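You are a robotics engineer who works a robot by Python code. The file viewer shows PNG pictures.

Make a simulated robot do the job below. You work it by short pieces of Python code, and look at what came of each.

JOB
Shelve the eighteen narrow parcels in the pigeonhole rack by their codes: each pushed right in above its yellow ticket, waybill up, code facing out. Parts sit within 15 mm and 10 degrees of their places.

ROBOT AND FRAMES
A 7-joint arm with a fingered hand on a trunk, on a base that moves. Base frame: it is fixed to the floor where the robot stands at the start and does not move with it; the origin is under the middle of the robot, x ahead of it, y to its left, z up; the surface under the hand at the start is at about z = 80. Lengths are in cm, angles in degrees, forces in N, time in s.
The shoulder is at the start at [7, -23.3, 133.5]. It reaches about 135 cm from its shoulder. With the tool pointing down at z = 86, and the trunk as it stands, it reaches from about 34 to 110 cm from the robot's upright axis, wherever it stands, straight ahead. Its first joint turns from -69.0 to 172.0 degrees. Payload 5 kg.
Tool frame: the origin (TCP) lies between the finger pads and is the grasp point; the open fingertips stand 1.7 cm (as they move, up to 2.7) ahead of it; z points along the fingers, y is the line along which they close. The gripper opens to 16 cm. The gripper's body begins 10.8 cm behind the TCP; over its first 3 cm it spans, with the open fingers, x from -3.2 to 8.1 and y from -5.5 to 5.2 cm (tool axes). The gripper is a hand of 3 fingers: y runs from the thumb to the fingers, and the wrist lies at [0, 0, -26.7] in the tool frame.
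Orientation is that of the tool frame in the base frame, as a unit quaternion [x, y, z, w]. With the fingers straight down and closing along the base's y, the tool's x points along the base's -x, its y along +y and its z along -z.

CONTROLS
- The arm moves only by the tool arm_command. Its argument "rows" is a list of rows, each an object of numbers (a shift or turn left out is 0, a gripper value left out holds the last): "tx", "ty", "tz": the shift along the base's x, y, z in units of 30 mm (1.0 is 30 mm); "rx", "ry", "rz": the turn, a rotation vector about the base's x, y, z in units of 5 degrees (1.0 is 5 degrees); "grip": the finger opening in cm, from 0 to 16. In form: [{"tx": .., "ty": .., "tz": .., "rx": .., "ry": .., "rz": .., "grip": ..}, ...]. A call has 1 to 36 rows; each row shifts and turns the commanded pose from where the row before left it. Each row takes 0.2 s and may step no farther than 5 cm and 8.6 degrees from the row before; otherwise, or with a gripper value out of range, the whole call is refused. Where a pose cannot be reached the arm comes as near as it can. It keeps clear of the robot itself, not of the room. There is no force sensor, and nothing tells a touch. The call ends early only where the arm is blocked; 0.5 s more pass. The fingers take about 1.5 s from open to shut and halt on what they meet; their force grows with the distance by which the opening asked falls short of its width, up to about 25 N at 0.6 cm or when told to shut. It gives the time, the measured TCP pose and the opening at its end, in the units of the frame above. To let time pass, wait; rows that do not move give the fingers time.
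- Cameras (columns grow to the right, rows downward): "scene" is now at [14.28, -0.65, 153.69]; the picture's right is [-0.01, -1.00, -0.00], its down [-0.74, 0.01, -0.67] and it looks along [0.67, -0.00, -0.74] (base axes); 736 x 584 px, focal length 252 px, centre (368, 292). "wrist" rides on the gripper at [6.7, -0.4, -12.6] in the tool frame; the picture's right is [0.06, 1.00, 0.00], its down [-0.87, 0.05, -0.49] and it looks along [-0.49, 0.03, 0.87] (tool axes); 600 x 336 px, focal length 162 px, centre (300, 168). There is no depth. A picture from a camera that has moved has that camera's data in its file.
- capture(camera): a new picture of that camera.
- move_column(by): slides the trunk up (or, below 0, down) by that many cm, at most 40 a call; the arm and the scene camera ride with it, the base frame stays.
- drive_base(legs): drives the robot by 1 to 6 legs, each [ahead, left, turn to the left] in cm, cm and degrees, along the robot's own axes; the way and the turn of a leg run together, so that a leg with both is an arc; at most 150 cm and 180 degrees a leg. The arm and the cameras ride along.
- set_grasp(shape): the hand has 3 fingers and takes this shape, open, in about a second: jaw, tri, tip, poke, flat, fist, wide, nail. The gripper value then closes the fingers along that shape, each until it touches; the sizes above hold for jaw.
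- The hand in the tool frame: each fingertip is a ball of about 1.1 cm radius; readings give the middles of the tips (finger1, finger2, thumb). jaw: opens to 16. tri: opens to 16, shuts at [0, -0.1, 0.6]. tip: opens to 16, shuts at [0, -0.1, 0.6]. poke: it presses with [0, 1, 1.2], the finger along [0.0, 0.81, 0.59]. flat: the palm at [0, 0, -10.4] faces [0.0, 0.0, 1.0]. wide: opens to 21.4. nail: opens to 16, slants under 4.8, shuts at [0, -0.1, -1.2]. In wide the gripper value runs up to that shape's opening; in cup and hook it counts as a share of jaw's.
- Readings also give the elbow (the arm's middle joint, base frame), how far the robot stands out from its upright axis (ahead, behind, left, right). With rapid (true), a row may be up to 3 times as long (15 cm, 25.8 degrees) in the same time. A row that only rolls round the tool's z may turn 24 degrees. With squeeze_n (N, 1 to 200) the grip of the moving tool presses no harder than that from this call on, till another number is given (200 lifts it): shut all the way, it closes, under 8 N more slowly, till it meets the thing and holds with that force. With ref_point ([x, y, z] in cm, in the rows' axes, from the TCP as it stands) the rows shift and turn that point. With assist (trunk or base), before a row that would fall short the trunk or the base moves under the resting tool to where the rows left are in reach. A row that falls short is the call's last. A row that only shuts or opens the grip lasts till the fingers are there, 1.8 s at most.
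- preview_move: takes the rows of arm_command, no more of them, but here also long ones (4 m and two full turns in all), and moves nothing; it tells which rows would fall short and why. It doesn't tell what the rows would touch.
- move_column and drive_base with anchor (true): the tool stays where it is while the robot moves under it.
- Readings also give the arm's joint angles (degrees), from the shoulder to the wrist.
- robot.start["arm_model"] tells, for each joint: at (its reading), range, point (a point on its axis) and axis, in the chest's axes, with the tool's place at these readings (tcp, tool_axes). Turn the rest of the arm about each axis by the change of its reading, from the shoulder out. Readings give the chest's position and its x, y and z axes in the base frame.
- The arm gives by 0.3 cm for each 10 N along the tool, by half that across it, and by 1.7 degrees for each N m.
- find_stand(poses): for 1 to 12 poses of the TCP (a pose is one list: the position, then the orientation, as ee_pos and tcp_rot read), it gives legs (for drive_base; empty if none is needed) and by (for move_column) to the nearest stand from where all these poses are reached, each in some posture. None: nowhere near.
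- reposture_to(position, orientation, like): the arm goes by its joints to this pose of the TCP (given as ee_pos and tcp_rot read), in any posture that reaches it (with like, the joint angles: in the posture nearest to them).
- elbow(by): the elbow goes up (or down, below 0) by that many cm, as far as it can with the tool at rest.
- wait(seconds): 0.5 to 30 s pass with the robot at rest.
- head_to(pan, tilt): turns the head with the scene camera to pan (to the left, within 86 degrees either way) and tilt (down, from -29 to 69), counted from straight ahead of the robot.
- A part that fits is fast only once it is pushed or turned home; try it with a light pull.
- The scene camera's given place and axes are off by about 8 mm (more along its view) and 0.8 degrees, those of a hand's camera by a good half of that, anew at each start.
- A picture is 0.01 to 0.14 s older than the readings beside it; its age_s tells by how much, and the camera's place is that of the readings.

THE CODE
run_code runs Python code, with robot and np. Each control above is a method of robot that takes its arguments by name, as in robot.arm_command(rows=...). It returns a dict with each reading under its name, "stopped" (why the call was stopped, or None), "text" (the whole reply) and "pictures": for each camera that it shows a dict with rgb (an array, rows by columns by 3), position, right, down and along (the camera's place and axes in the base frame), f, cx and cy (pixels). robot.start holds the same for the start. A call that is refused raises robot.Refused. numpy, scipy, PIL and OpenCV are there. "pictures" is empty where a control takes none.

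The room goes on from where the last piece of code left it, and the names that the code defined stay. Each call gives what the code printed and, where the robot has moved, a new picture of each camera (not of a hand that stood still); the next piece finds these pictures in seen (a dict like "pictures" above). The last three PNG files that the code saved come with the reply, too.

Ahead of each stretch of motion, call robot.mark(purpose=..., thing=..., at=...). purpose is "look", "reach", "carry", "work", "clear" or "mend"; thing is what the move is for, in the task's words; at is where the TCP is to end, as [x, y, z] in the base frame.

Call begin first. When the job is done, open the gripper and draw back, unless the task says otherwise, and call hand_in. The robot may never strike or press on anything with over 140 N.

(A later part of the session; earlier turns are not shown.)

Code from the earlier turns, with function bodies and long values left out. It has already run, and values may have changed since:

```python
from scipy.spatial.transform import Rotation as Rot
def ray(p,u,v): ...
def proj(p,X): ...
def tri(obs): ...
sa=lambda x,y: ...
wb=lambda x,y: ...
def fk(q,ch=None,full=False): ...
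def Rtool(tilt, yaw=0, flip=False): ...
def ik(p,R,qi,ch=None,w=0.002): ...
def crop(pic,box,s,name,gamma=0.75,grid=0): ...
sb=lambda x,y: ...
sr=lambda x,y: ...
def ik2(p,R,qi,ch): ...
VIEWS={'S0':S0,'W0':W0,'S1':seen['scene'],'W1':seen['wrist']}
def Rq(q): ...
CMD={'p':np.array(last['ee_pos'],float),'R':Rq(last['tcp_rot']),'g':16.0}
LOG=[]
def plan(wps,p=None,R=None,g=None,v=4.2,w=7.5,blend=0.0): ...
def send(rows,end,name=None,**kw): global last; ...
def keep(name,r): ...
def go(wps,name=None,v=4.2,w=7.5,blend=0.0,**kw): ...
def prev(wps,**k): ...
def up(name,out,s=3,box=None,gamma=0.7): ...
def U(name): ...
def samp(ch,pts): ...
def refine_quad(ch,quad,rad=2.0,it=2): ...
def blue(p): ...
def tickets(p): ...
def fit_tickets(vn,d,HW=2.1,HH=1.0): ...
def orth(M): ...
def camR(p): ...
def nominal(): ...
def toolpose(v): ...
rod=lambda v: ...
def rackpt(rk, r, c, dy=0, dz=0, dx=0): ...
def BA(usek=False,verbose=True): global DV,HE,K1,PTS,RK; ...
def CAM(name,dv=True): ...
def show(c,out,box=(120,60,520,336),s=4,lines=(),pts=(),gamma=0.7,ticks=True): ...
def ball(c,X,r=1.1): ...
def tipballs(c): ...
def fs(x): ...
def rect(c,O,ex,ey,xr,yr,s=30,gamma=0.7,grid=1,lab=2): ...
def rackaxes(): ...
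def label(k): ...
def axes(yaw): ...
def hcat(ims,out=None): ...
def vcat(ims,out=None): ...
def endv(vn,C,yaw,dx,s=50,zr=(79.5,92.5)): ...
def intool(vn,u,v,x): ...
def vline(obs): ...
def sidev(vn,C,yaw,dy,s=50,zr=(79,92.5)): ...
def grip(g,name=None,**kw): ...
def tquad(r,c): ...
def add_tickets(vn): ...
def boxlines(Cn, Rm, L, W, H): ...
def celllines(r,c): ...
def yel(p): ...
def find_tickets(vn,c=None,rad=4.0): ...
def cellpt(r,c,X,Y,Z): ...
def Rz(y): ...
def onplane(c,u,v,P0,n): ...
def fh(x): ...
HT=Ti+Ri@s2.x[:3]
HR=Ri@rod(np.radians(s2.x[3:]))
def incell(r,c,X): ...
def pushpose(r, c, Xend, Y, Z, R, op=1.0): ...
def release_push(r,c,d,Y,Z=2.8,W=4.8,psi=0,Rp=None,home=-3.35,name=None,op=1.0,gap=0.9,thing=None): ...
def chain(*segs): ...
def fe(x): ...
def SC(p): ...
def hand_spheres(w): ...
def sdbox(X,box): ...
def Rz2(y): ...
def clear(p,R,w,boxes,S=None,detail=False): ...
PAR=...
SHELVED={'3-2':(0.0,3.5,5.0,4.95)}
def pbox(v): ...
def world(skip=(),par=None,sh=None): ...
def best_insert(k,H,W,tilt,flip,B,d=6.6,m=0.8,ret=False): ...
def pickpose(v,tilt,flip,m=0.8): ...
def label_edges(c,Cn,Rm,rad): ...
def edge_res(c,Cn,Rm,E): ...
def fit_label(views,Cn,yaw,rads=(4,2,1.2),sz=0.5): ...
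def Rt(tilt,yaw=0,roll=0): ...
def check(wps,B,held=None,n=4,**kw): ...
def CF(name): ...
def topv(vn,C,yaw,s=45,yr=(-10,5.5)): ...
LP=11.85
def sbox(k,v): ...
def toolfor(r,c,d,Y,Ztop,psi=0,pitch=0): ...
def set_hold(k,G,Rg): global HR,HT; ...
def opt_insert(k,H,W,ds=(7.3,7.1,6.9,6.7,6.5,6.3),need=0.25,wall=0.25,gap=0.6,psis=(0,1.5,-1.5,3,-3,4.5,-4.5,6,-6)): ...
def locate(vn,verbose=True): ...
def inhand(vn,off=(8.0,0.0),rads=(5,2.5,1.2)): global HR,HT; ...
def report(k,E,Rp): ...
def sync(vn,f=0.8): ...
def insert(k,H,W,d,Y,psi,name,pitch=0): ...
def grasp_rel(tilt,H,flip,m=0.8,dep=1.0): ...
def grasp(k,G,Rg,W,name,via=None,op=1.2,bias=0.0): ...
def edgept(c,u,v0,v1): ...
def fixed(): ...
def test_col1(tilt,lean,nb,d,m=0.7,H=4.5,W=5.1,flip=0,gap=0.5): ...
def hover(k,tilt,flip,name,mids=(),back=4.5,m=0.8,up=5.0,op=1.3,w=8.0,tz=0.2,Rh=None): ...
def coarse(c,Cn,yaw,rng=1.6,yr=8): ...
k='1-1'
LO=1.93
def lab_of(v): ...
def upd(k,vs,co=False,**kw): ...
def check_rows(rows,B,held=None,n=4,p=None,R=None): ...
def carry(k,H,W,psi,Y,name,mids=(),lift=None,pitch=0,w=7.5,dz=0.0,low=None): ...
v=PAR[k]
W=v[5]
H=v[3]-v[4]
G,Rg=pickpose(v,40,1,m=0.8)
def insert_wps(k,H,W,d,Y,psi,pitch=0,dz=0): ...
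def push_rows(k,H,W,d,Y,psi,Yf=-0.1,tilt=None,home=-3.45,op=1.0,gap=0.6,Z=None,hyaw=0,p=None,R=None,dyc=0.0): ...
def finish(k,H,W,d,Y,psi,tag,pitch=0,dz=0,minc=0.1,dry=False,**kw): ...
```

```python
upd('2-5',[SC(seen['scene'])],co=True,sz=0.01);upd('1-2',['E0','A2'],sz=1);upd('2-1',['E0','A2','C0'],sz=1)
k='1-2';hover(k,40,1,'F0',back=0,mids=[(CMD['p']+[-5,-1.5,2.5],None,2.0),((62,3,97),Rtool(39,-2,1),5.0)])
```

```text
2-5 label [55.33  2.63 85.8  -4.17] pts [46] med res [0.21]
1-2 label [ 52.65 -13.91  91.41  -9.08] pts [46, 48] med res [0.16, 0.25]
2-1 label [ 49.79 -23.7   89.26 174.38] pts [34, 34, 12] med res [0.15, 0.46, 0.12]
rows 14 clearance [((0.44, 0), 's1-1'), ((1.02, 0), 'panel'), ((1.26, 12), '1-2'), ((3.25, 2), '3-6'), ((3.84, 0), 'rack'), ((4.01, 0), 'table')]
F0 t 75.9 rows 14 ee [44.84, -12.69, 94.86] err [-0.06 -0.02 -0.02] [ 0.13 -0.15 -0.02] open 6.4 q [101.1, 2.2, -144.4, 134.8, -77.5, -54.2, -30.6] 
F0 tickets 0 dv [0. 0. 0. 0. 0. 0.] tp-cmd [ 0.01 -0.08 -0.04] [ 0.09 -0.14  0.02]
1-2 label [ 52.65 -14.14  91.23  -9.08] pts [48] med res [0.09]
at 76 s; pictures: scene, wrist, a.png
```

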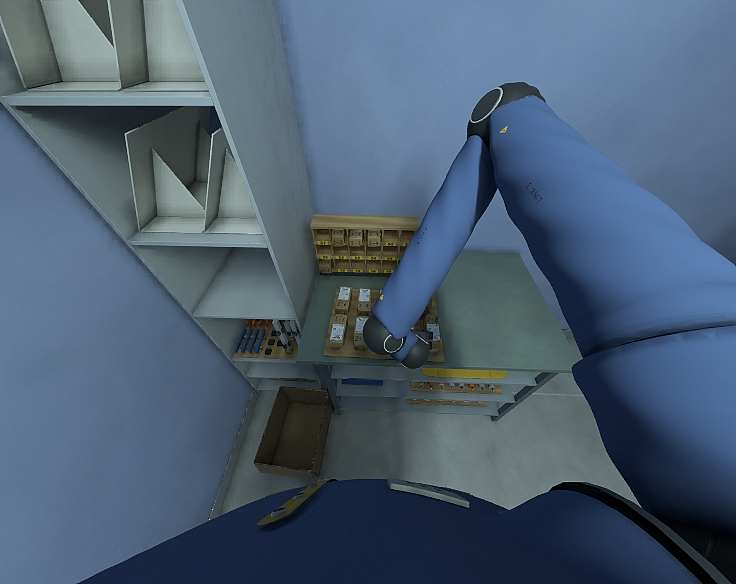

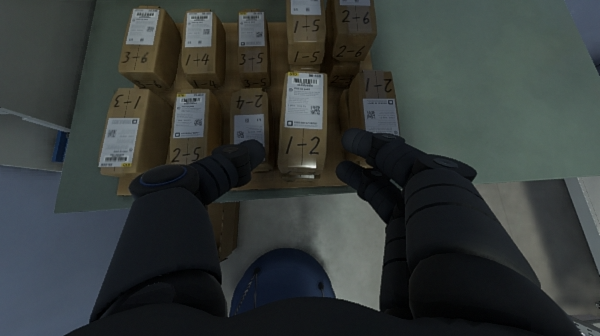

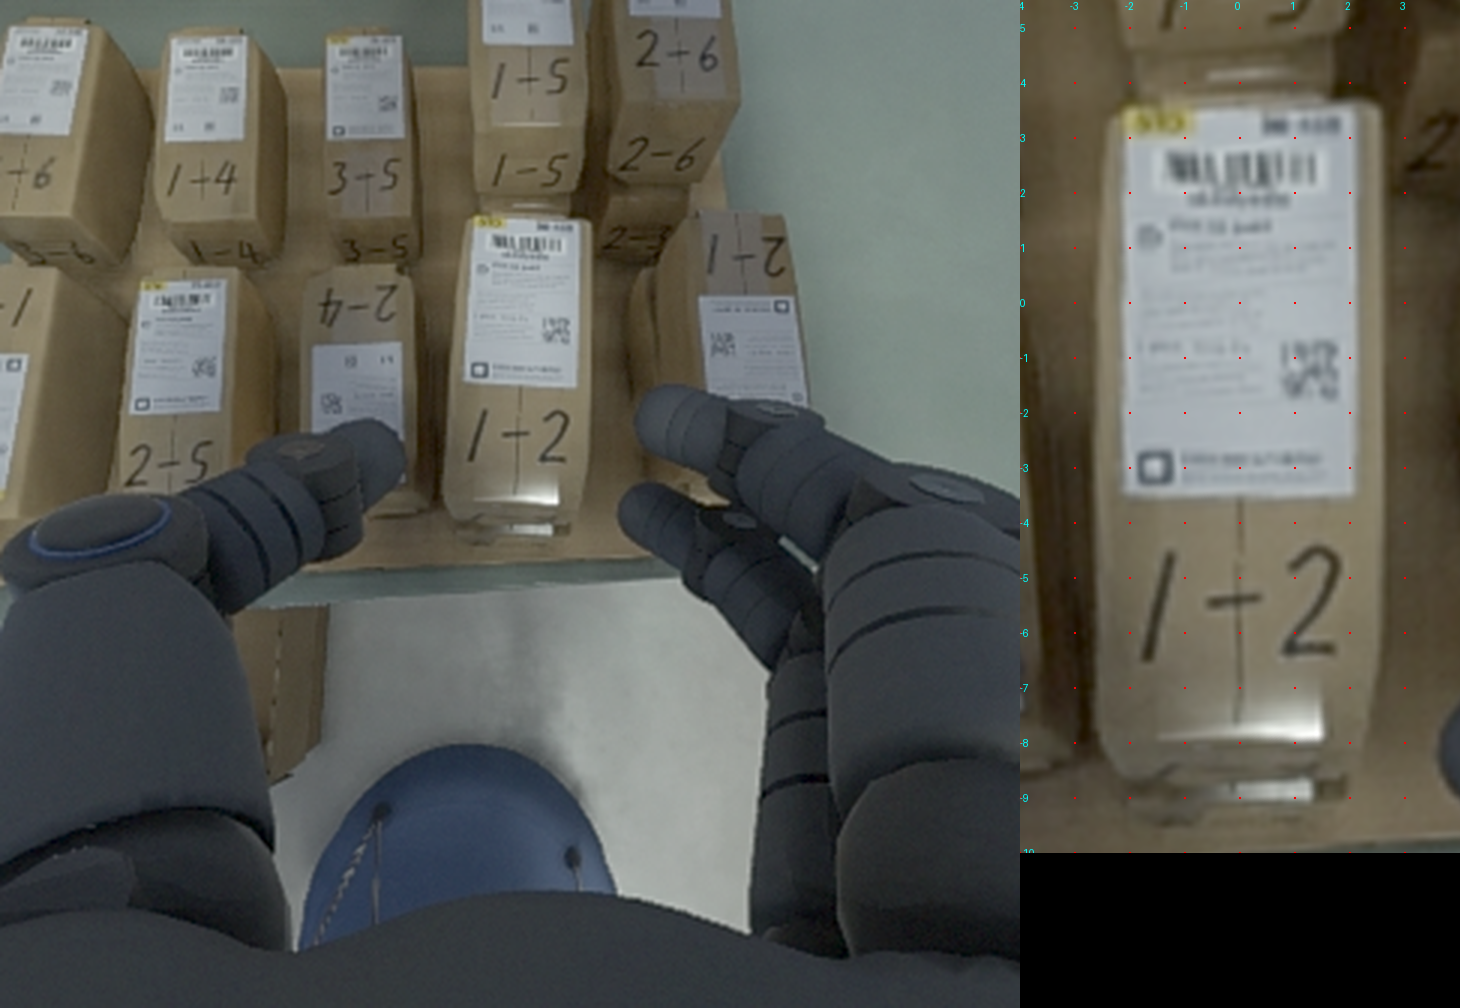

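```python
for j in ['2-5','2-4','1-3','3-6','1-4','3-5']: upd(j,['F0','E0'],sz=1)
C,yaw=lab_of(PAR['1-2']);a_,b_=axes(yaw)
hcat([sidev(vn,C-2*a_,yaw,2.62,s=42,zr=(80,93)) for vn in ['A3','B0']],'a.png')
hcat([sidev(vn,C-2*a_,yaw,2.62,s=42,zr=(80,93)) for vn in ['A2','E1']],'b.png')
```

```text
2-5 label [55.72  2.82 85.18 -2.73] pts [31, 9] med res [0.17, 0.11]
2-4 label [ 50.98  -6.27  85.96 176.9 ] pts [32, 20] med res [0.13, 0.11]
1-3 label [ 52.26  11.49  85.88 174.61] pts [47, 30] med res [0.13, 0.13]
3-6 label [72.41 10.02 85.28 -6.02] pts [48, 46] med res [0.19, 0.16]
1-4 label [71.73  1.25 84.84 -2.81] pts [48, 48] med res [0.19, 0.17]
3-5 label [71.02 -7.58 84.92 -2.51] pts [44, 45] med res [0.2, 0.22]
at 76 s; pictures: a.png, b.png
```

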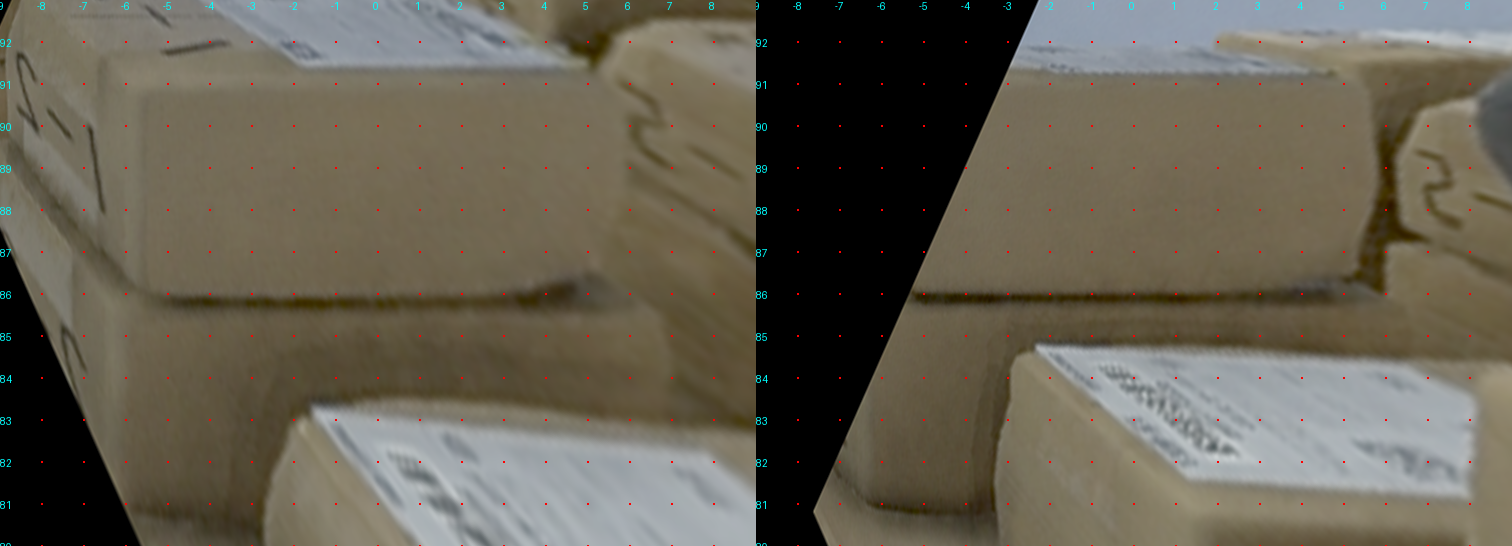

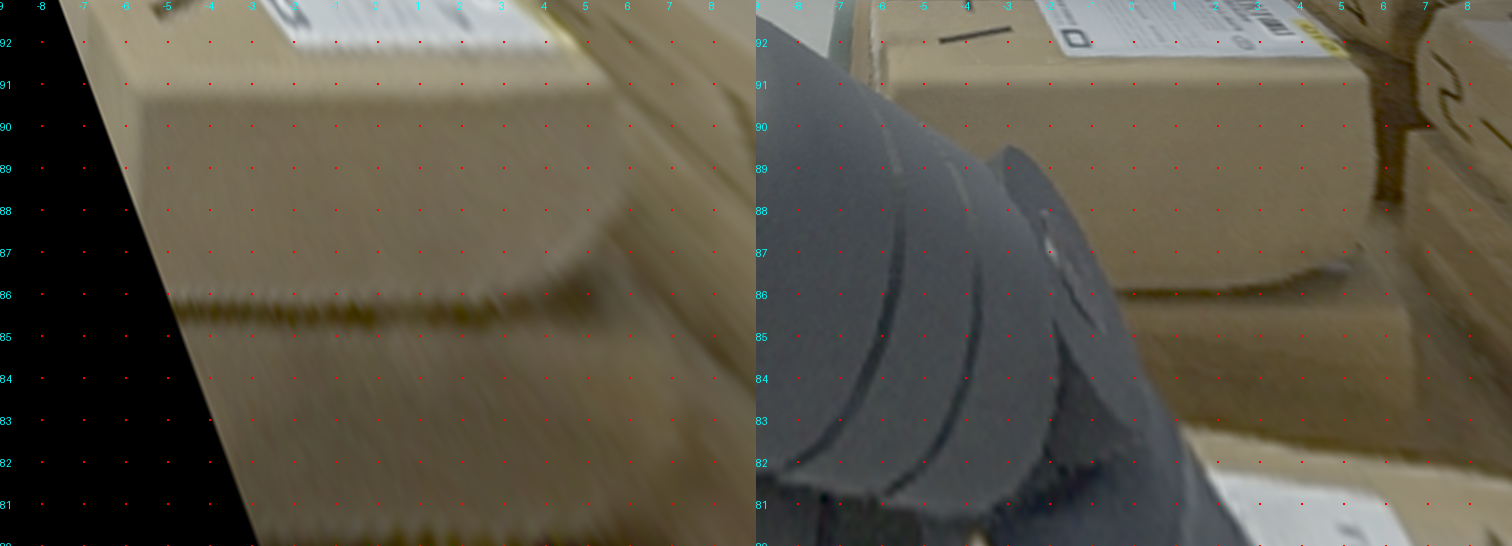

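```python
PAR['2-5'][3]=85.8;PAR['3-6'][3]=85.6;PAR['2-2'][3]=86.0
v=PAR[k];v[4]=86.0;v[5]=5.25;W=v[5];H=v[3]-v[4]
G,Rg=pickpose(v,40,1,m=0.8);set_hold(k,G,Rg);opt_insert(k,H,W,wall=0.22);print(clear(G,Rg,W+1.2,world(skip=(k,)),detail=True))
r=grasp(k,G,Rg,W,'F1')
carry(k,H,W,4.5,-0.38,'F2',lift=[1,0.5,4.5],mids=[((58,0,96),Rtool(39,-3,1),None),((70,10,92.5),Rtool(37,1,1),None)],pitch=3)
```

```text
d,psi,Y,clear [(7.3, 6, -0.35, 0.13), (7.1, 6, -0.34, 0.26), (6.9, 4.5, -0.43, 0.29), (6.7, 3, -0.43, 0.25), (6.5, 3, -0.34, 0.27), (6.3, 1.5, -0.43, 0.3)]
[(1.83, '2-1', 3), (2.1, '2-2', 17), (2.25, '2-4', 34), (3.44, '1-6', 17)]
F1 t 78.4 rows 6 ee [46.58, -13.08, 89.71] err [0.2  0.05 0.01] [ 0.1  -0.    0.08] open 4.99 q [96.4, 4.7, -145.7, 129.1, -73.2, -57.5, -38.3] 
[[1.43, 3.49, 0.62], [-1.48, 3.55, 0.67], [-0.01, -3.71, 0.4]]
rows 14 clearance [((0.2, 0), 'P2-2'), ((0.63, 13), 'P3-6'), ((1.69, 13), 'Prack'), ((1.89, 0), '2-2'), ((1.89, 13), '3-6'), ((1.98, 0), 'P2-4')]
F2 t 81.7 rows 14 ee [76.08, 11.1, 89.74] err [ 0.18  0.02 -0.11] [-0.04 -0.09 -0.09] open 4.97 q [91.9, 3.7, -125.6, 86.7, -48.9, -33.1, -99.8] 
[[1.43, 3.49, 0.62], [-1.48, 3.55, 0.67], [-0.01, -3.71, 0.4]]
F2 tickets 5 dv [-0.18  0.06 -0.05  0.03  0.02 -0.01] tp-cmd [-0.05 -0.05 -0.1 ] [-0.07 -0.01 -0.13]
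in hand: change [ 0.04 -0.04 -0.04 -0.4   0.85  0.36] pts 48 res 0.08
end top [-13.61  -1.53   6.28] nose top [-1.82 -0.56  5.49] rpy [-0.45  3.85  4.72]
at 82 s; pictures: scene, wrist, a.png
```

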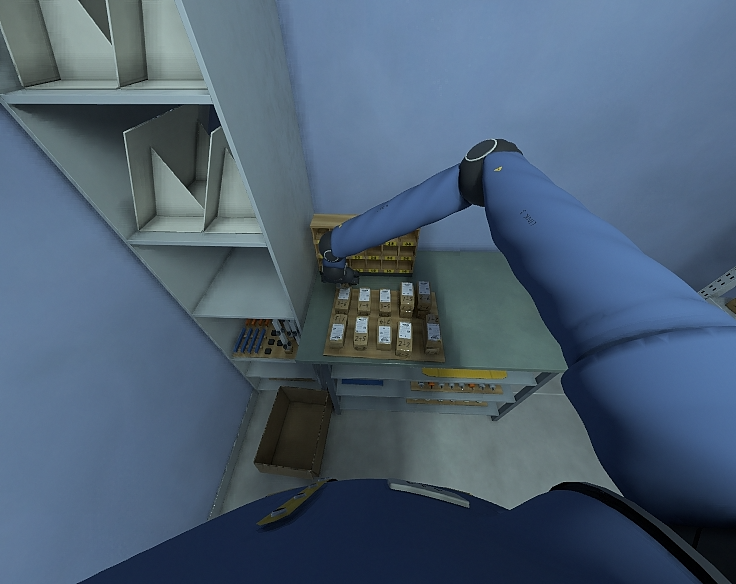

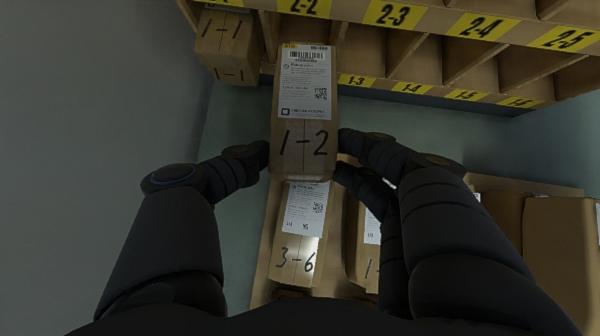

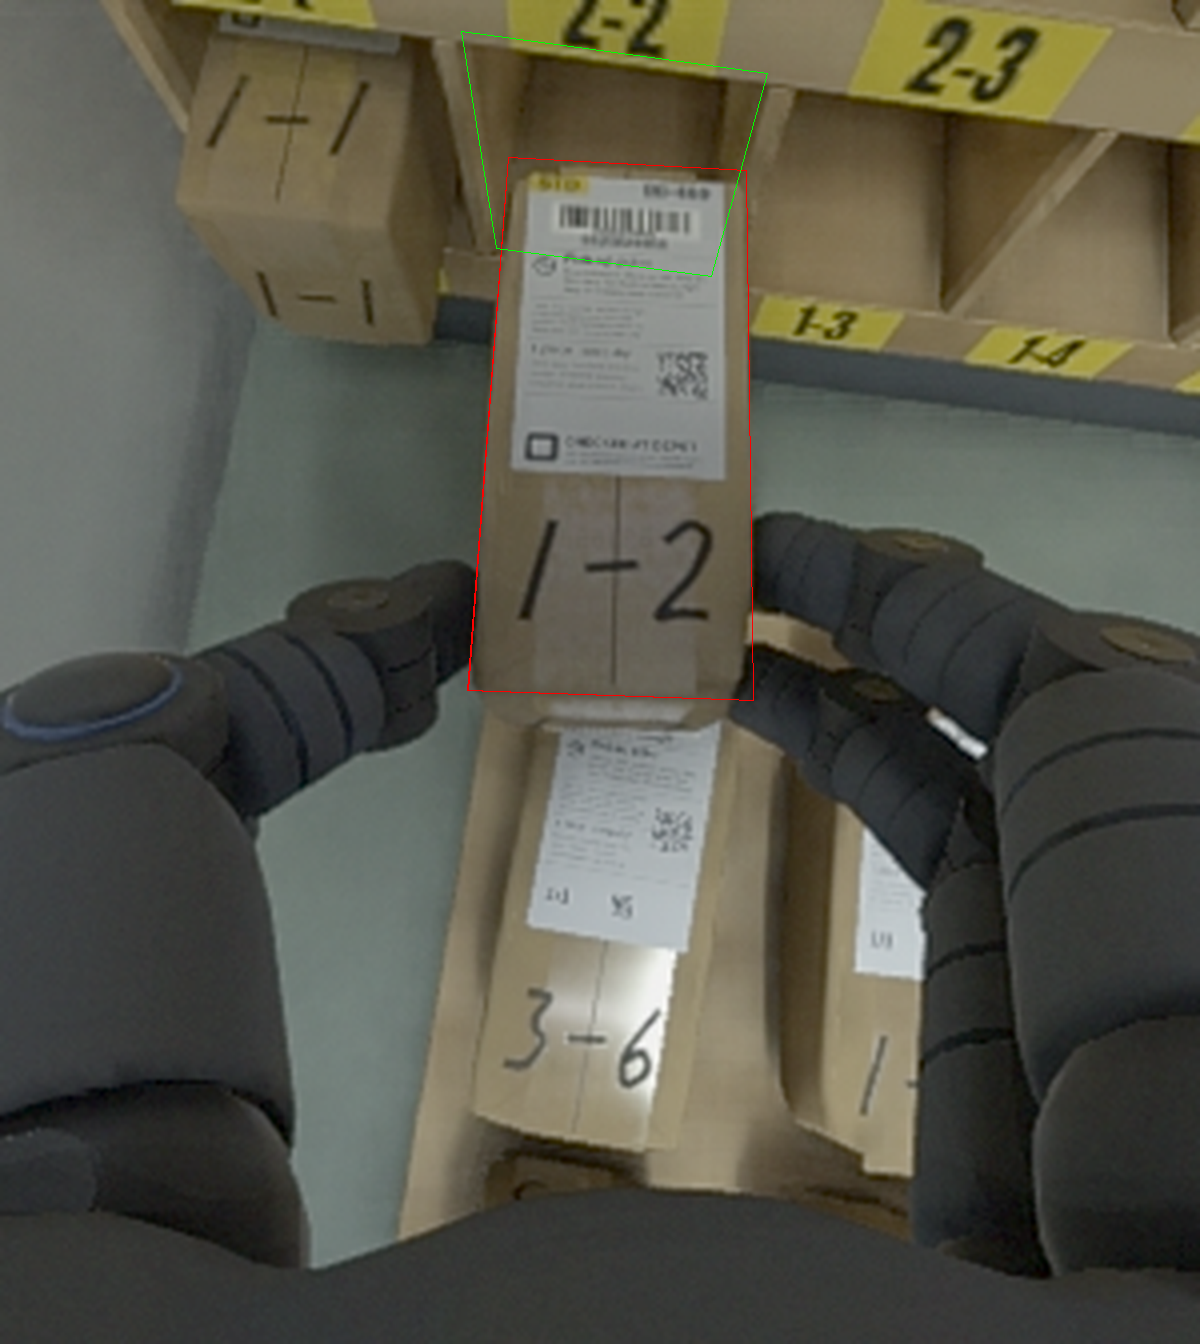

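```python
upd('3-6',['F2'],sz=1)
finish(k,H,W,6.8,-0.38,4.5,'F',pitch=2.5)
```

```text
3-6 label [72.09 10.01 85.51 -5.88] pts [31] med res [0.08]
rows 6 clearance [((-4.43, 3), 'Prack'), ((0.39, 1), 'P3-6'), ((0.59, 5), 's1-1'), ((0.81, 5), 'rack'), ((1.3, 5), 's3-2'), ((1.8, 0), '3-6')]
rows 10 clearance [((0.25, 0), 's1-1'), ((0.78, 0), 'rack'), ((1.3, 0), 's3-2'), ((1.55, 6), '3-6'), ((3.62, 0), 's3-3'), ((3.73, 3), '1-4')]
F3 t 83.5 rows 6 ee [84.64, 11.48, 88.86] err [0.1  0.05 0.02] [-0.13 -0.12 -0.09] open 4.97 q [87.9, 3.0, -124.1, 74.6, -42.5, -32.6, -110.6] 
F3 tickets 6 dv [-0.1   0.06 -0.08 -0.01 -0.01  0.05] tp-cmd [-0.02  0.05 -0.03] [-0.09 -0.14  0.06]
end top [-5.06 -0.73  5.25] nose top [6.75 0.22 5.28] rpy [-0.1  -0.13  4.56]
F4 t 86.6 rows 10 ee [81.89, 13.62, 87.37] err [-0.25  0.03  0.06] [-0.05  0.02  0.28] open 0.73 q [85.7, 0.2, -121.9, 73.2, -48.8, -34.5, -104.8] 
[[1.56, 0.7, 0.3], [-1.45, 0.7, 0.33], [-0.03, -0.61, -0.01]]
F4 tickets 6 dv [-0.08  0.04 -0.07 -0.01 -0.01  0.03] tp-cmd [-0.22  0.04  0.  ] [-0.12  0.12  0.29]
at 87 s; pictures: scene, wrist, a.png, b.png
```

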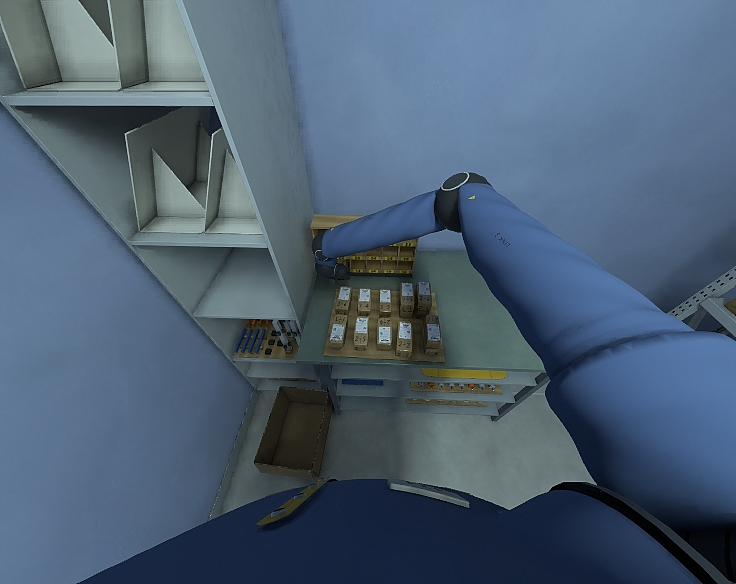

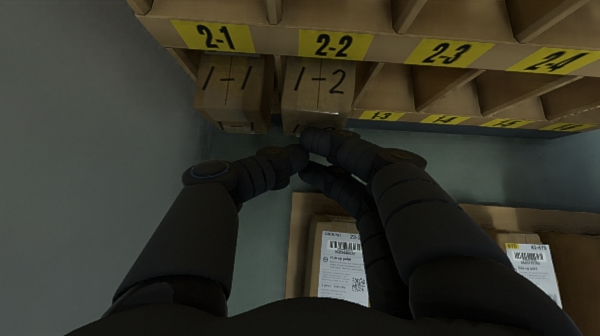

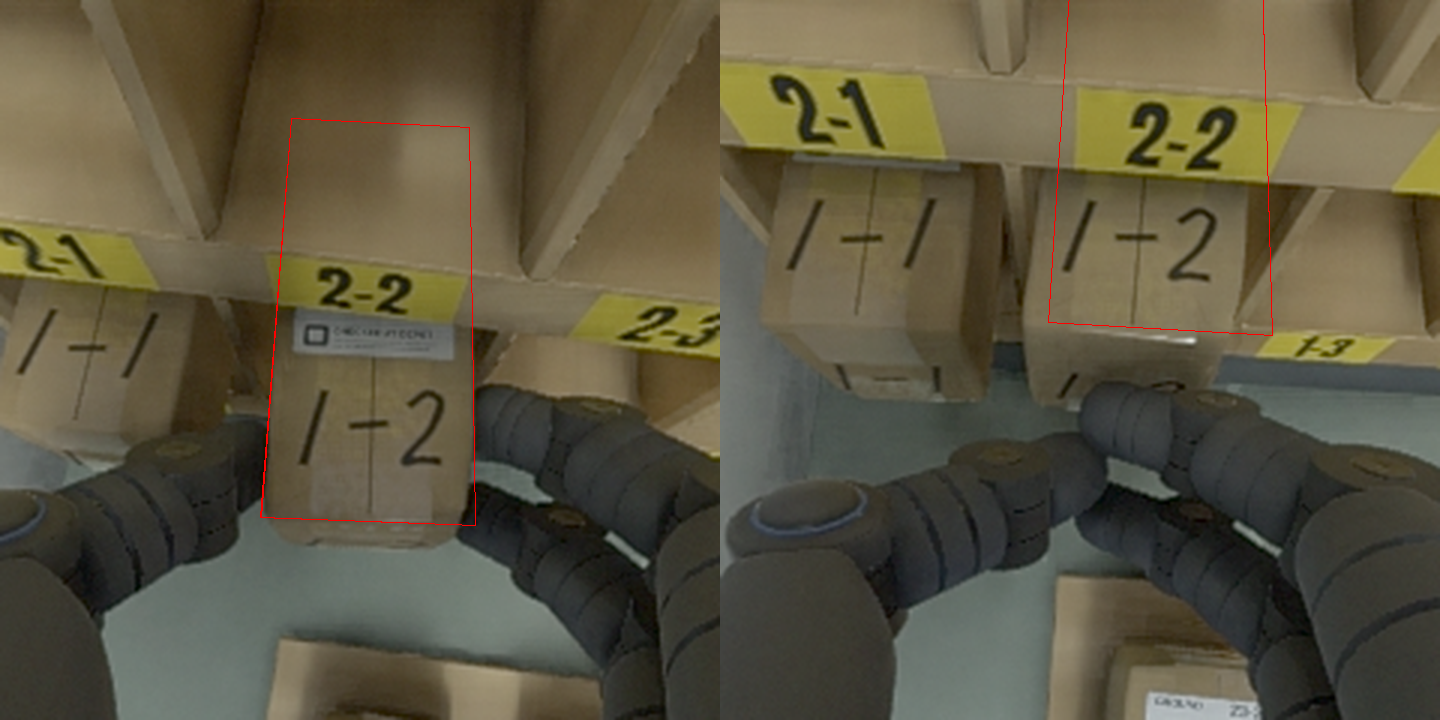

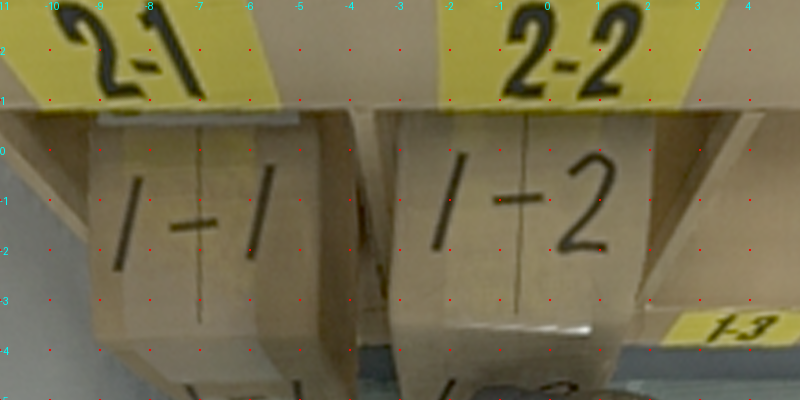

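```python
SHELVED['1-2']=(0.3,-2.7,H,W)
k='1-3';v=PAR[k];v[3]=85.98
for t in (25,30,35,40):
    G,Rg=pickpose(v,t,1);print(t,G,clear(G,Rg,v[5]+0.8,world(skip=(k,)),detail=True))
yw=v[2]-180
hover(k,35,1,'G0',back=0,mids=[(CMD['p']+[-5,-0.5,3.5],Rt(36,RK[3],-168),2.0),((66,10,96),Rt(5,-3,-90),4.5)],w=8.2)
```

```text
25 [58.25 10.93 84.86] [(-0.14, '2-5', 37), (1.66, 'table', 17), (3.65, '3-6', 24), (4.57, '1-4', 41)]
30 [58.35 10.92 84.72] [(-0.2, '2-5', 37), (1.43, 'table', 17), (3.36, '3-6', 24), (4.1, '1-4', 41)]
35 [58.46 10.91 84.59] [(-0.3, '2-5', 38), (1.21, 'table', 17), (3.05, '3-6', 25), (3.59, '1-4', 42)]
40 [58.58 10.89 84.45] [(-0.42, '2-5', 38), (1.0, 'table', 17), (2.05, 's3-2', 74), (2.39, 's3-3', 74)]
rows 26 clearance [((0.41, 0), 's1-2'), ((1.91, 1), '3-6'), ((1.92, 25), '1-3'), ((2.02, 0), 's1-1'), ((2.49, 25), '2-5'), ((3.66, 0), 's3-2')]
G0 t 92.3 rows 26 ee [60.14, 10.65, 89.72] err [ 0.19 -0.12  0.13] [0.23 0.05 0.03] open 6.37 q [88.7, -5.5, -128.9, 55.2, -71.7, 52.2, 62.8] 
G0 tickets 0 dv [0. 0. 0. 0. 0. 0.] tp-cmd [ 0.22 -0.09  0.09] [ 0.34 -0.03  0.06]
1-3 label [ 52.16  11.46  86.01 174.7 ] pts [48] med res [0.1]
at 92 s; pictures: scene, wrist, a.png
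```

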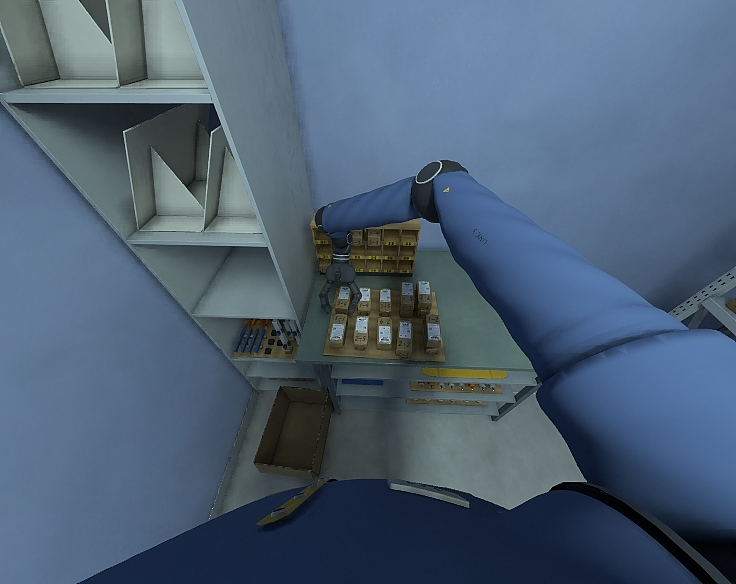

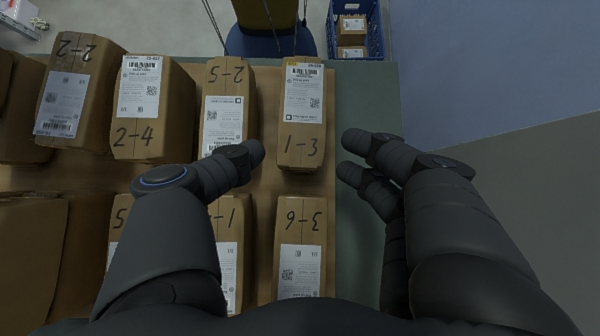

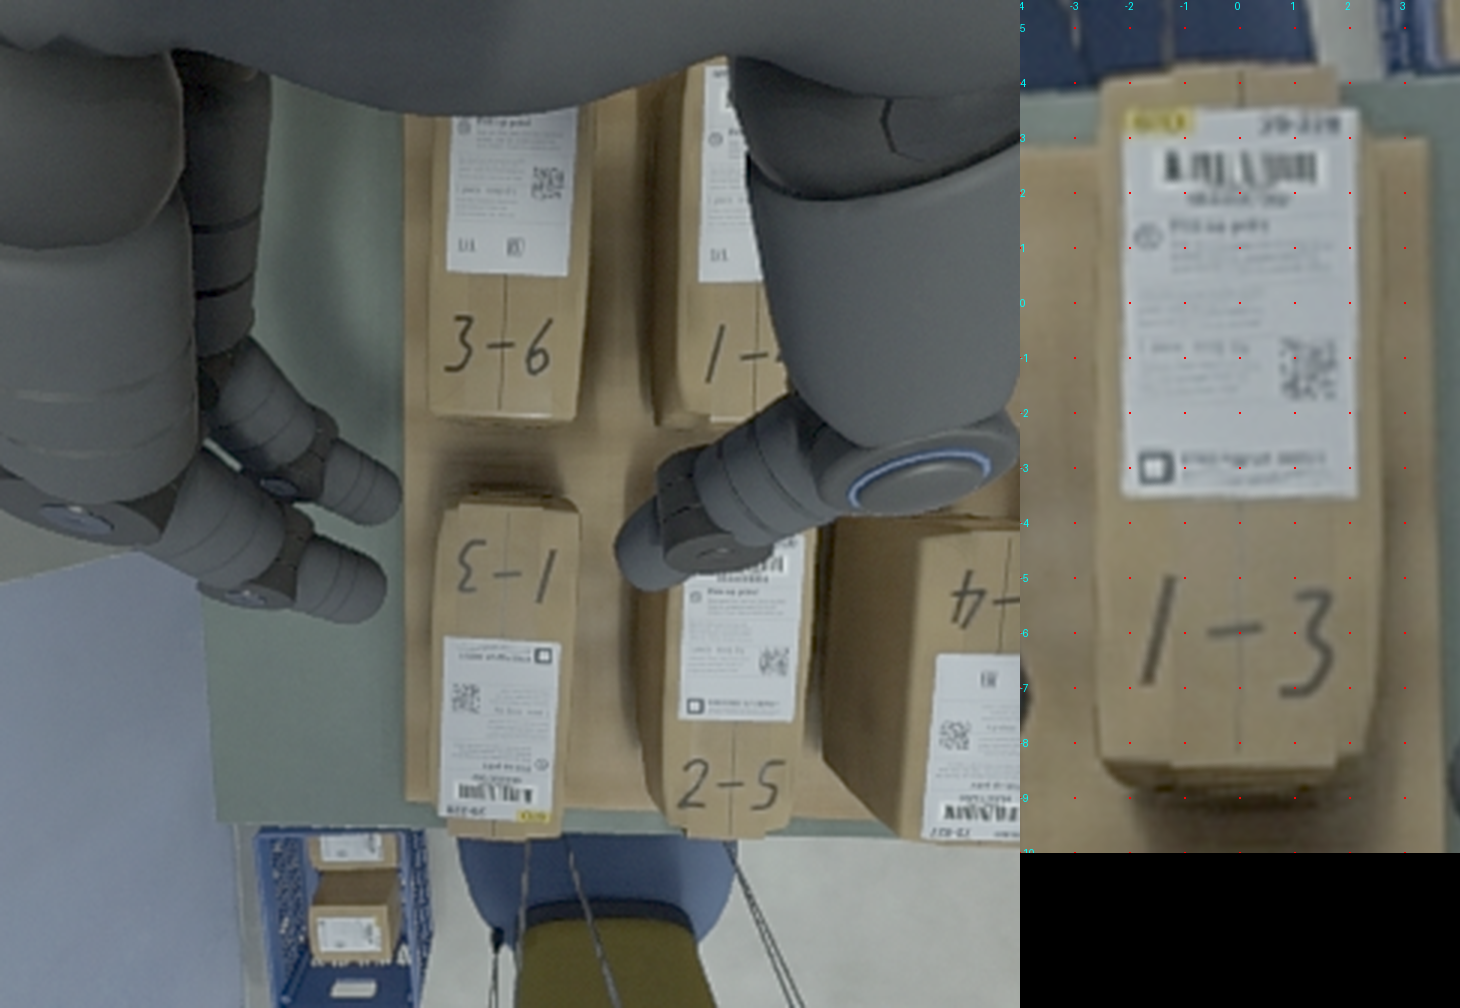

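```python
for j in ['2-5','2-4','2-2','3-6']: upd(j,['G0'],co=(j=='2-2'),sz=1)
hcat([topv(vn,*lab_of(PAR[j]),s=48) for j,vn in [('2-5','G0'),('2-4','G0'),('2-2','G0'),('3-6','F2')]],'a.png')
hcat([topv(vn,*lab_of(PAR[j]),s=48) for j,vn in [('1-4','D0'),('3-5','D0'),('1-4','F0'),('3-5','F0')]],'b.png')
hcat([topv(vn,*lab_of(PAR[j]),s=48) for j,vn in [('3-6','E0'),('2-6','C0'),('1-5','F0'),('2-1','E0')]],'c.png')
```

```text
2-5 label [55.55  2.36 85.47 -3.04] pts [38] med res [0.09]
2-4 label [ 50.96  -6.21  85.99 177.33] pts [48] med res [0.13]
2-2 label [ 52.71 -14.06  85.97  -8.62] pts [48] med res [0.06]
3-6 label [72.15  9.98 85.5  -5.9 ] pts [34] med res [0.08]
at 92 s; pictures: a.png, b.png, c.png
```

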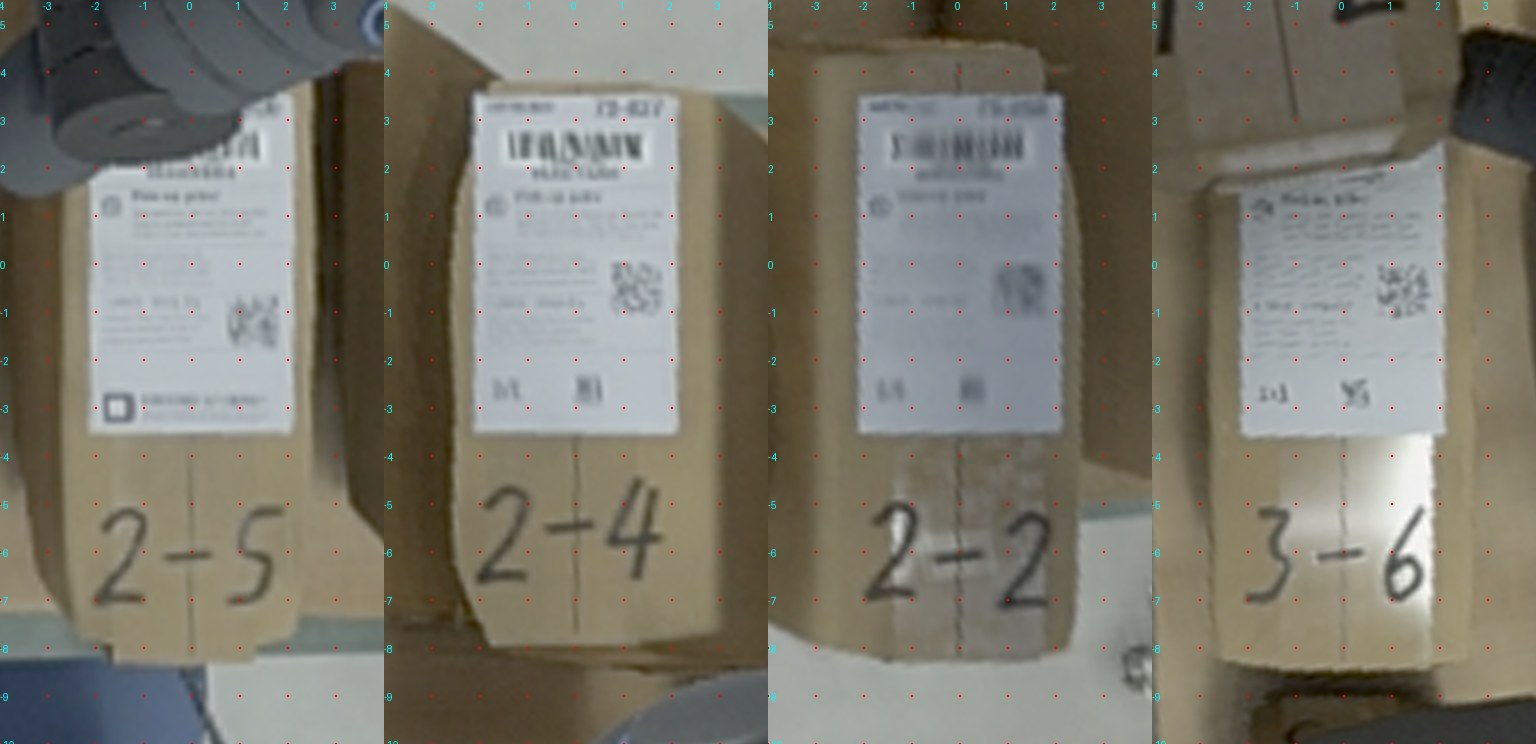

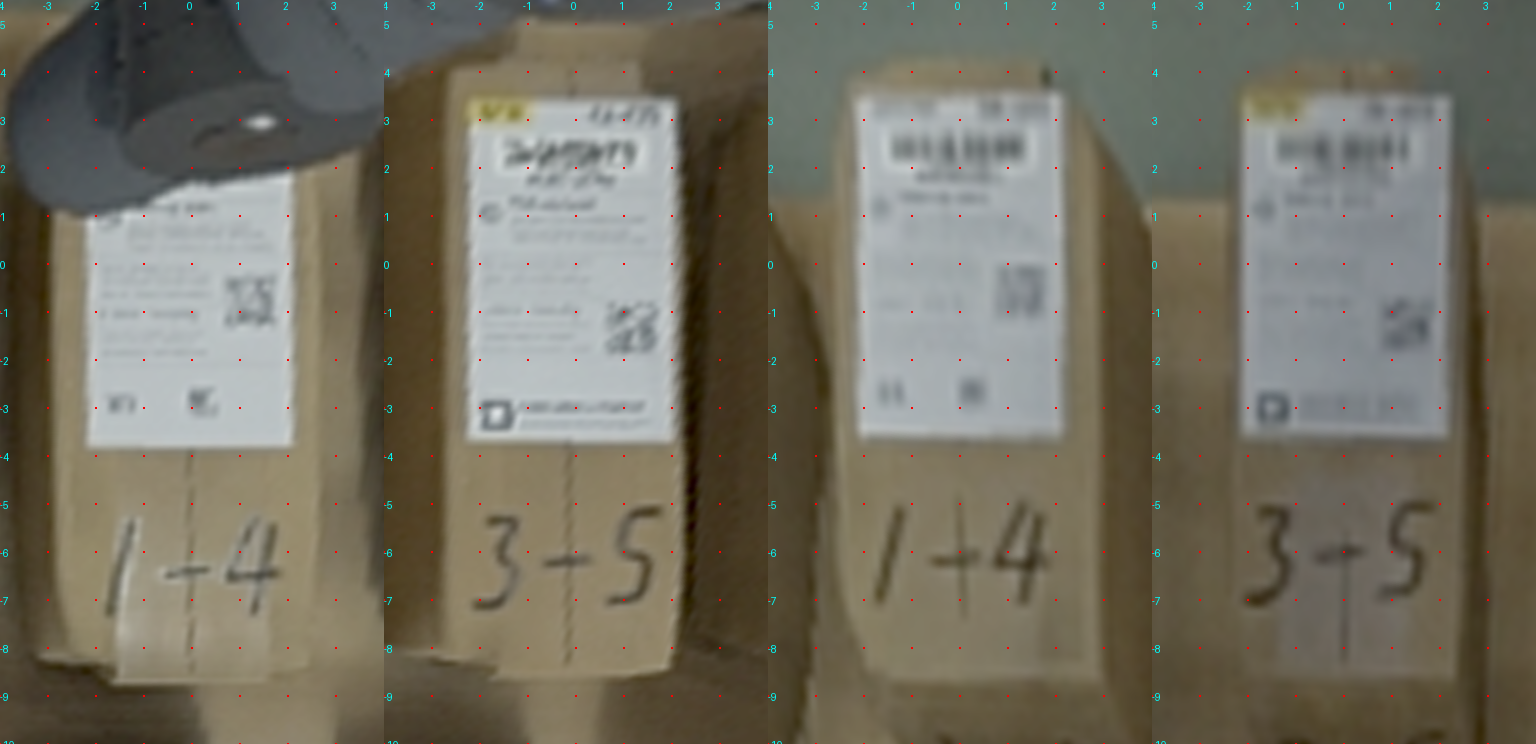

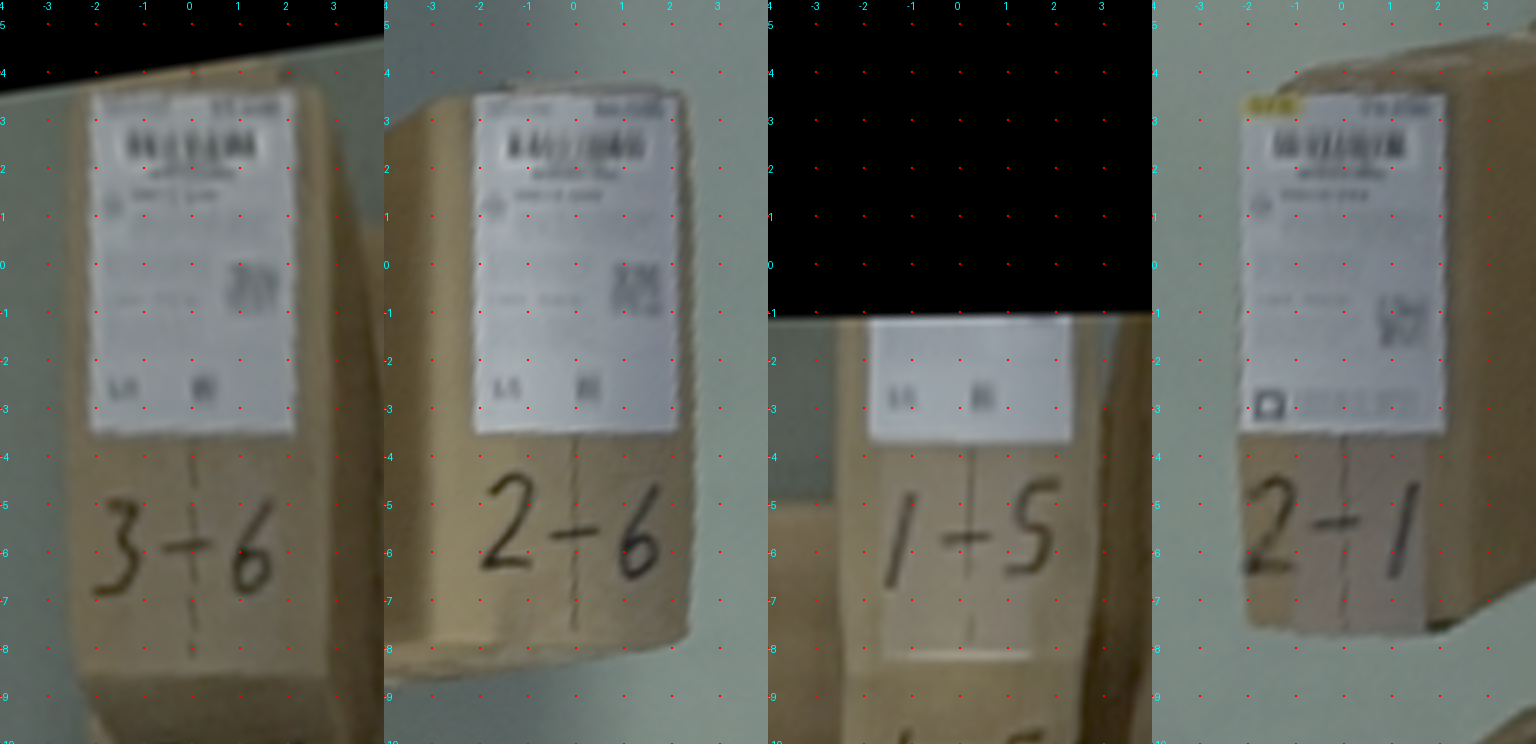

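```python
SZ={'1-3':(12.72,5.1),'2-5':(12.68,5.2),'2-4':(11.8,5.55),'2-2':(12.72,5.5),'3-6':(12.68,5.45),'1-4':(12.7,5.5),'3-5':(12.7,4.85),'2-6':(11.8,5.5),'1-5':(11.85,5.5),'2-1':(11.8,4.85),'1-6':(12.7,5.2),'3-1':(12.7,5.2),'2-3':(12.7,5.2)}
labs={j:lab_of(v) for j,v in PAR.items()}
def LOf(L): return 2.0+(L-11.85)*0.1
for j,v in PAR.items():
    L_,W_=SZ[j];v[5]=W_;v[6:]=[L_]
    if j not in ('1-6','3-1','2-3'): ce=labs[j][0]-LOf(L_)*Rz2(v[2])[:,0];v[0],v[1]=float(ce[0]),float(ce[1])
PAR['2-2'][4]=81.05
SHELVED={j:tuple(v)+(11.85,) for j,v in SHELVED.items()}
def lab_of(v): return np.array([v[0],v[1],v[3]])+LOf(v[6])*Rz2(v[2])[:,0],v[2]
def upd(k,vs,co=False,**kw):
    Cn,yw=lab_of(PAR[k]);print(k,end=' ')
    try:
        if co: Cn,yw=coarse(CAM(vs[0]) if isinstance(vs[0],str) else vs[0],Cn,yw)
        Cn,yw=fit_label(vs,Cn,yw,**kw)
    except ValueError: print('not found');return None
    ce=Cn-LOf(PAR[k][6])*Rz2(yw)[:,0];PAR[k][:4]=[float(ce[0]),float(ce[1]),float(yw),float(Cn[2])];return Cn,yw
def pbox(v): return (np.array([v[0],v[1],(v[3]+v[4])/2]),v[2],np.array([v[6]/2,v[5]/2,(v[3]-v[4])/2]))
def sbox(k,v): return (cellpt(int(k[0]),int(k[2]),8.47-v[4]/2,v[0],v[2]/2),RK[3]+v[1],np.array([v[4]/2,v[3]/2,v[2]/2]))
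def pickpose(v,tilt,flip,m=0.8):
    g,Rg=grasp_rel(tilt,v[3]-v[4],flip,m);Rp=Rz2(v[2]);E=np.array([v[0],v[1],v[3]])-v[6]/2*Rp[:,0];return E+Rp@g,Rp@Rg
def set_hold(k,G,Rg):
    global HT,HR,LP
    v=PAR[k];LP=v[6];Rp=Rz2(v[2]);E=np.array([v[0],v[1],v[3]])-LP/2*Rp[:,0];HT=Rg.T@(E-G);HR=Rg.T@Rp
def test_ins(k,sh,tilt,flip,mg=0.6,m=0.7,lean=0,gap=0.4,wall=0.18):
    v=PAR[k];H=v[3]-v[4];W=v[5];L=v[6];d=L/2+mg;r,c=int(k[0]),int(k[2])
    g,Rg=grasp_rel(tilt,H,flip,m);Rg=Rot.from_euler('x',lean,degrees=True).as_matrix()@Rg;S=hand_spheres(W+gap);B=world(par={},sh=sh);best=(-9,)
    for psi in np.arange(-7,7.1,1):
        lo=-3.28+wall+W/2/np.cos(np.radians(psi));sl=d*np.tan(np.radians(psi));a,b=max(lo,lo-sl),min(-lo,-lo-sl)
        for Y in np.linspace(a,b,5) if a<=b else []:
            Rp=Rz2(RK[3]+psi);E=cellpt(r,c,0,Y,H)+Rp[:,0]*(d-L);cl=clear(E+Rp@g,Rp@Rg,0,B,S)
            if cl>best[0]: best=(round(float(cl),2),float(psi),round(float(Y),2))
    return best
nb=lambda j,y,ps=0:(y,ps,PAR[j][3]-PAR[j][4],PAR[j][5],PAR[j][6])
for t in (40,48):
    print('tilt',t)
    print('1-4',test_ins('1-4',{'1-3':nb('1-3',0.3,-2)},t,1),'1-5',test_ins('1-5',{'1-4':nb('1-4',0.2,-2)},t,1),'3-6',test_ins('3-6',{'3-5':nb('3-5',0.3,-2)},t,1))
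    print('2-4 F',test_ins('2-4',{'2-3':nb('2-3',0.3,-2)},t,1),'2-6 F',test_ins('2-6',{'2-5':nb('2-5',0.3,-2)},t,1),'2-5 both',test_ins('2-5',{'2-4':nb('2-4',0.2,-2),'2-6':nb('2-6',-0.2,2)},t,1))
    print('2-1 N',[test_ins('2-1',{'2-2':nb('2-2',-0.2,2)},t,0,lean=l) for l in (0,10)],'3-1 N',[test_ins('3-1',{'3-2':SHELVED['3-2']},t,0,lean=l) for l in (0,10)])
above={'1-6':'2-1','3-1':'1-5','2-3':'2-6'};below={v:k for k,v in above.items()}
for j,v in PAR.items():
    for flip in (1,):
        s_=''
        for tilt in (25,35,45):
            p,R=pickpose(v,tilt,flip,0.75);S=hand_spheres(v[5]+0.6);X=p+S[:,:3]@R.T
            d={i:(sdbox(X,b)-S[:,3]).min() for i,b in world(skip=(j,above.get(j),below.get(j))).items()}
            s_+=' | %d: '%tilt+' '.join('%s(%.1f)'%(i,x) for i,x in d.items() if x<0.1)
        print(j,'R' if abs(v[2])>90 else ' ','NF'[flip],s_)
```

```text
tilt 40
1-4 (0.64, 5.0, -0.34) 1-5 (0.16, 5.0, -0.34) 3-6 (0.8, 5.0, -0.36)
2-4 F (0.35, 5.0, -0.31) 2-6 F (0.4, 5.0, -0.34) 2-5 both (-0.5, -4.0, 0.12)
2-1 N [(-0.3, 1.0, 0.25), (-0.09, -4.0, 0.01)] 3-1 N [(-0.08, 2.0, 0.07), (0.19, -1.0, 0.06)]
tilt 48
1-4 (0.73, 5.0, -0.34) 1-5 (0.3, 5.0, -0.34) 3-6 (0.89, 5.0, -0.36)
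2-4 F (0.47, 5.0, -0.31) 2-6 F (0.52, 5.0, -0.34) 2-5 both (-0.29, -4.0, -0.01)
2-1 N [(-0.28, 0.0, 0.0), (-0.01, 0.0, 0.34)] 3-1 N [(-0.02, 3.0, 0.13), (0.29, 1.0, 0.16)]
1-3 R F  | 25:  | 35:  | 45: s3-2(-0.9) s3-3(-0.7)
2-5   F  | 25: 2-4(-0.8) | 35: 2-4(-0.8) | 45: 2-4(-0.8)
2-4 R F  | 25: 2-5(-0.9) 2-2(-0.4) | 35: 2-5(-0.9) 2-2(-0.3) | 45: 2-5(-0.9) 2-2(-0.2) 1-5(-0.8)
2-2   F  | 25: 2-4(-1.0) | 35: 2-4(-1.0) | 45: 2-4(-0.9)
2-1 R F  | 25:  | 35:  | 45: 1-5(-0.5) 2-6(-0.7)
1-6   F  | 25:  | 35:  | 45: 2-2(0.1)
3-6   F  | 25: 1-4(-0.4) | 35: 1-4(-0.2) | 45: 2-5(-0.6) 1-4(-0.0)
1-4   F  | 25: 3-5(-0.7) | 35: 3-6(0.0) 3-5(-0.5) | 45: 2-4(-0.5) 3-6(0.1) 3-5(-0.4)
3-5   F  | 25: 1-5(-1.9) 3-1(-1.4) | 35: 1-5(-1.7) 3-1(-1.2) | 45: 1-5(-1.3) 3-1(-0.9)
1-5   F  | 25: 2-6(-2.1) | 35: 2-6(-2.1) | 45: 2-6(-2.1)
3-1 R F  | 25: rack(-1.7) 3-5(-1.1) 2-6(-1.7) 2-3(-1.2) | 35: rack(-6.1) 3-5(-1.1) 2-6(-1.3) 2-3(-1.2) | 45: rack(-8.5) 3-5(-0.8) 2-6(-0.9) 2-3(-1.4)
2-6   F  | 25: 1-5(-1.4) | 35: 1-5(-1.4) | 45: 1-5(-1.6)
2-3   F  | 25: 1-5(-1.8) 3-1(-1.0) | 35: 2-1(-0.9) 1-5(-1.2) 3-1(-1.2) | 45: 2-1(-1.5) 1-5(-0.8) 3-1(-1.2)
at 92 s; pictures: none, as the robot has not moved
```

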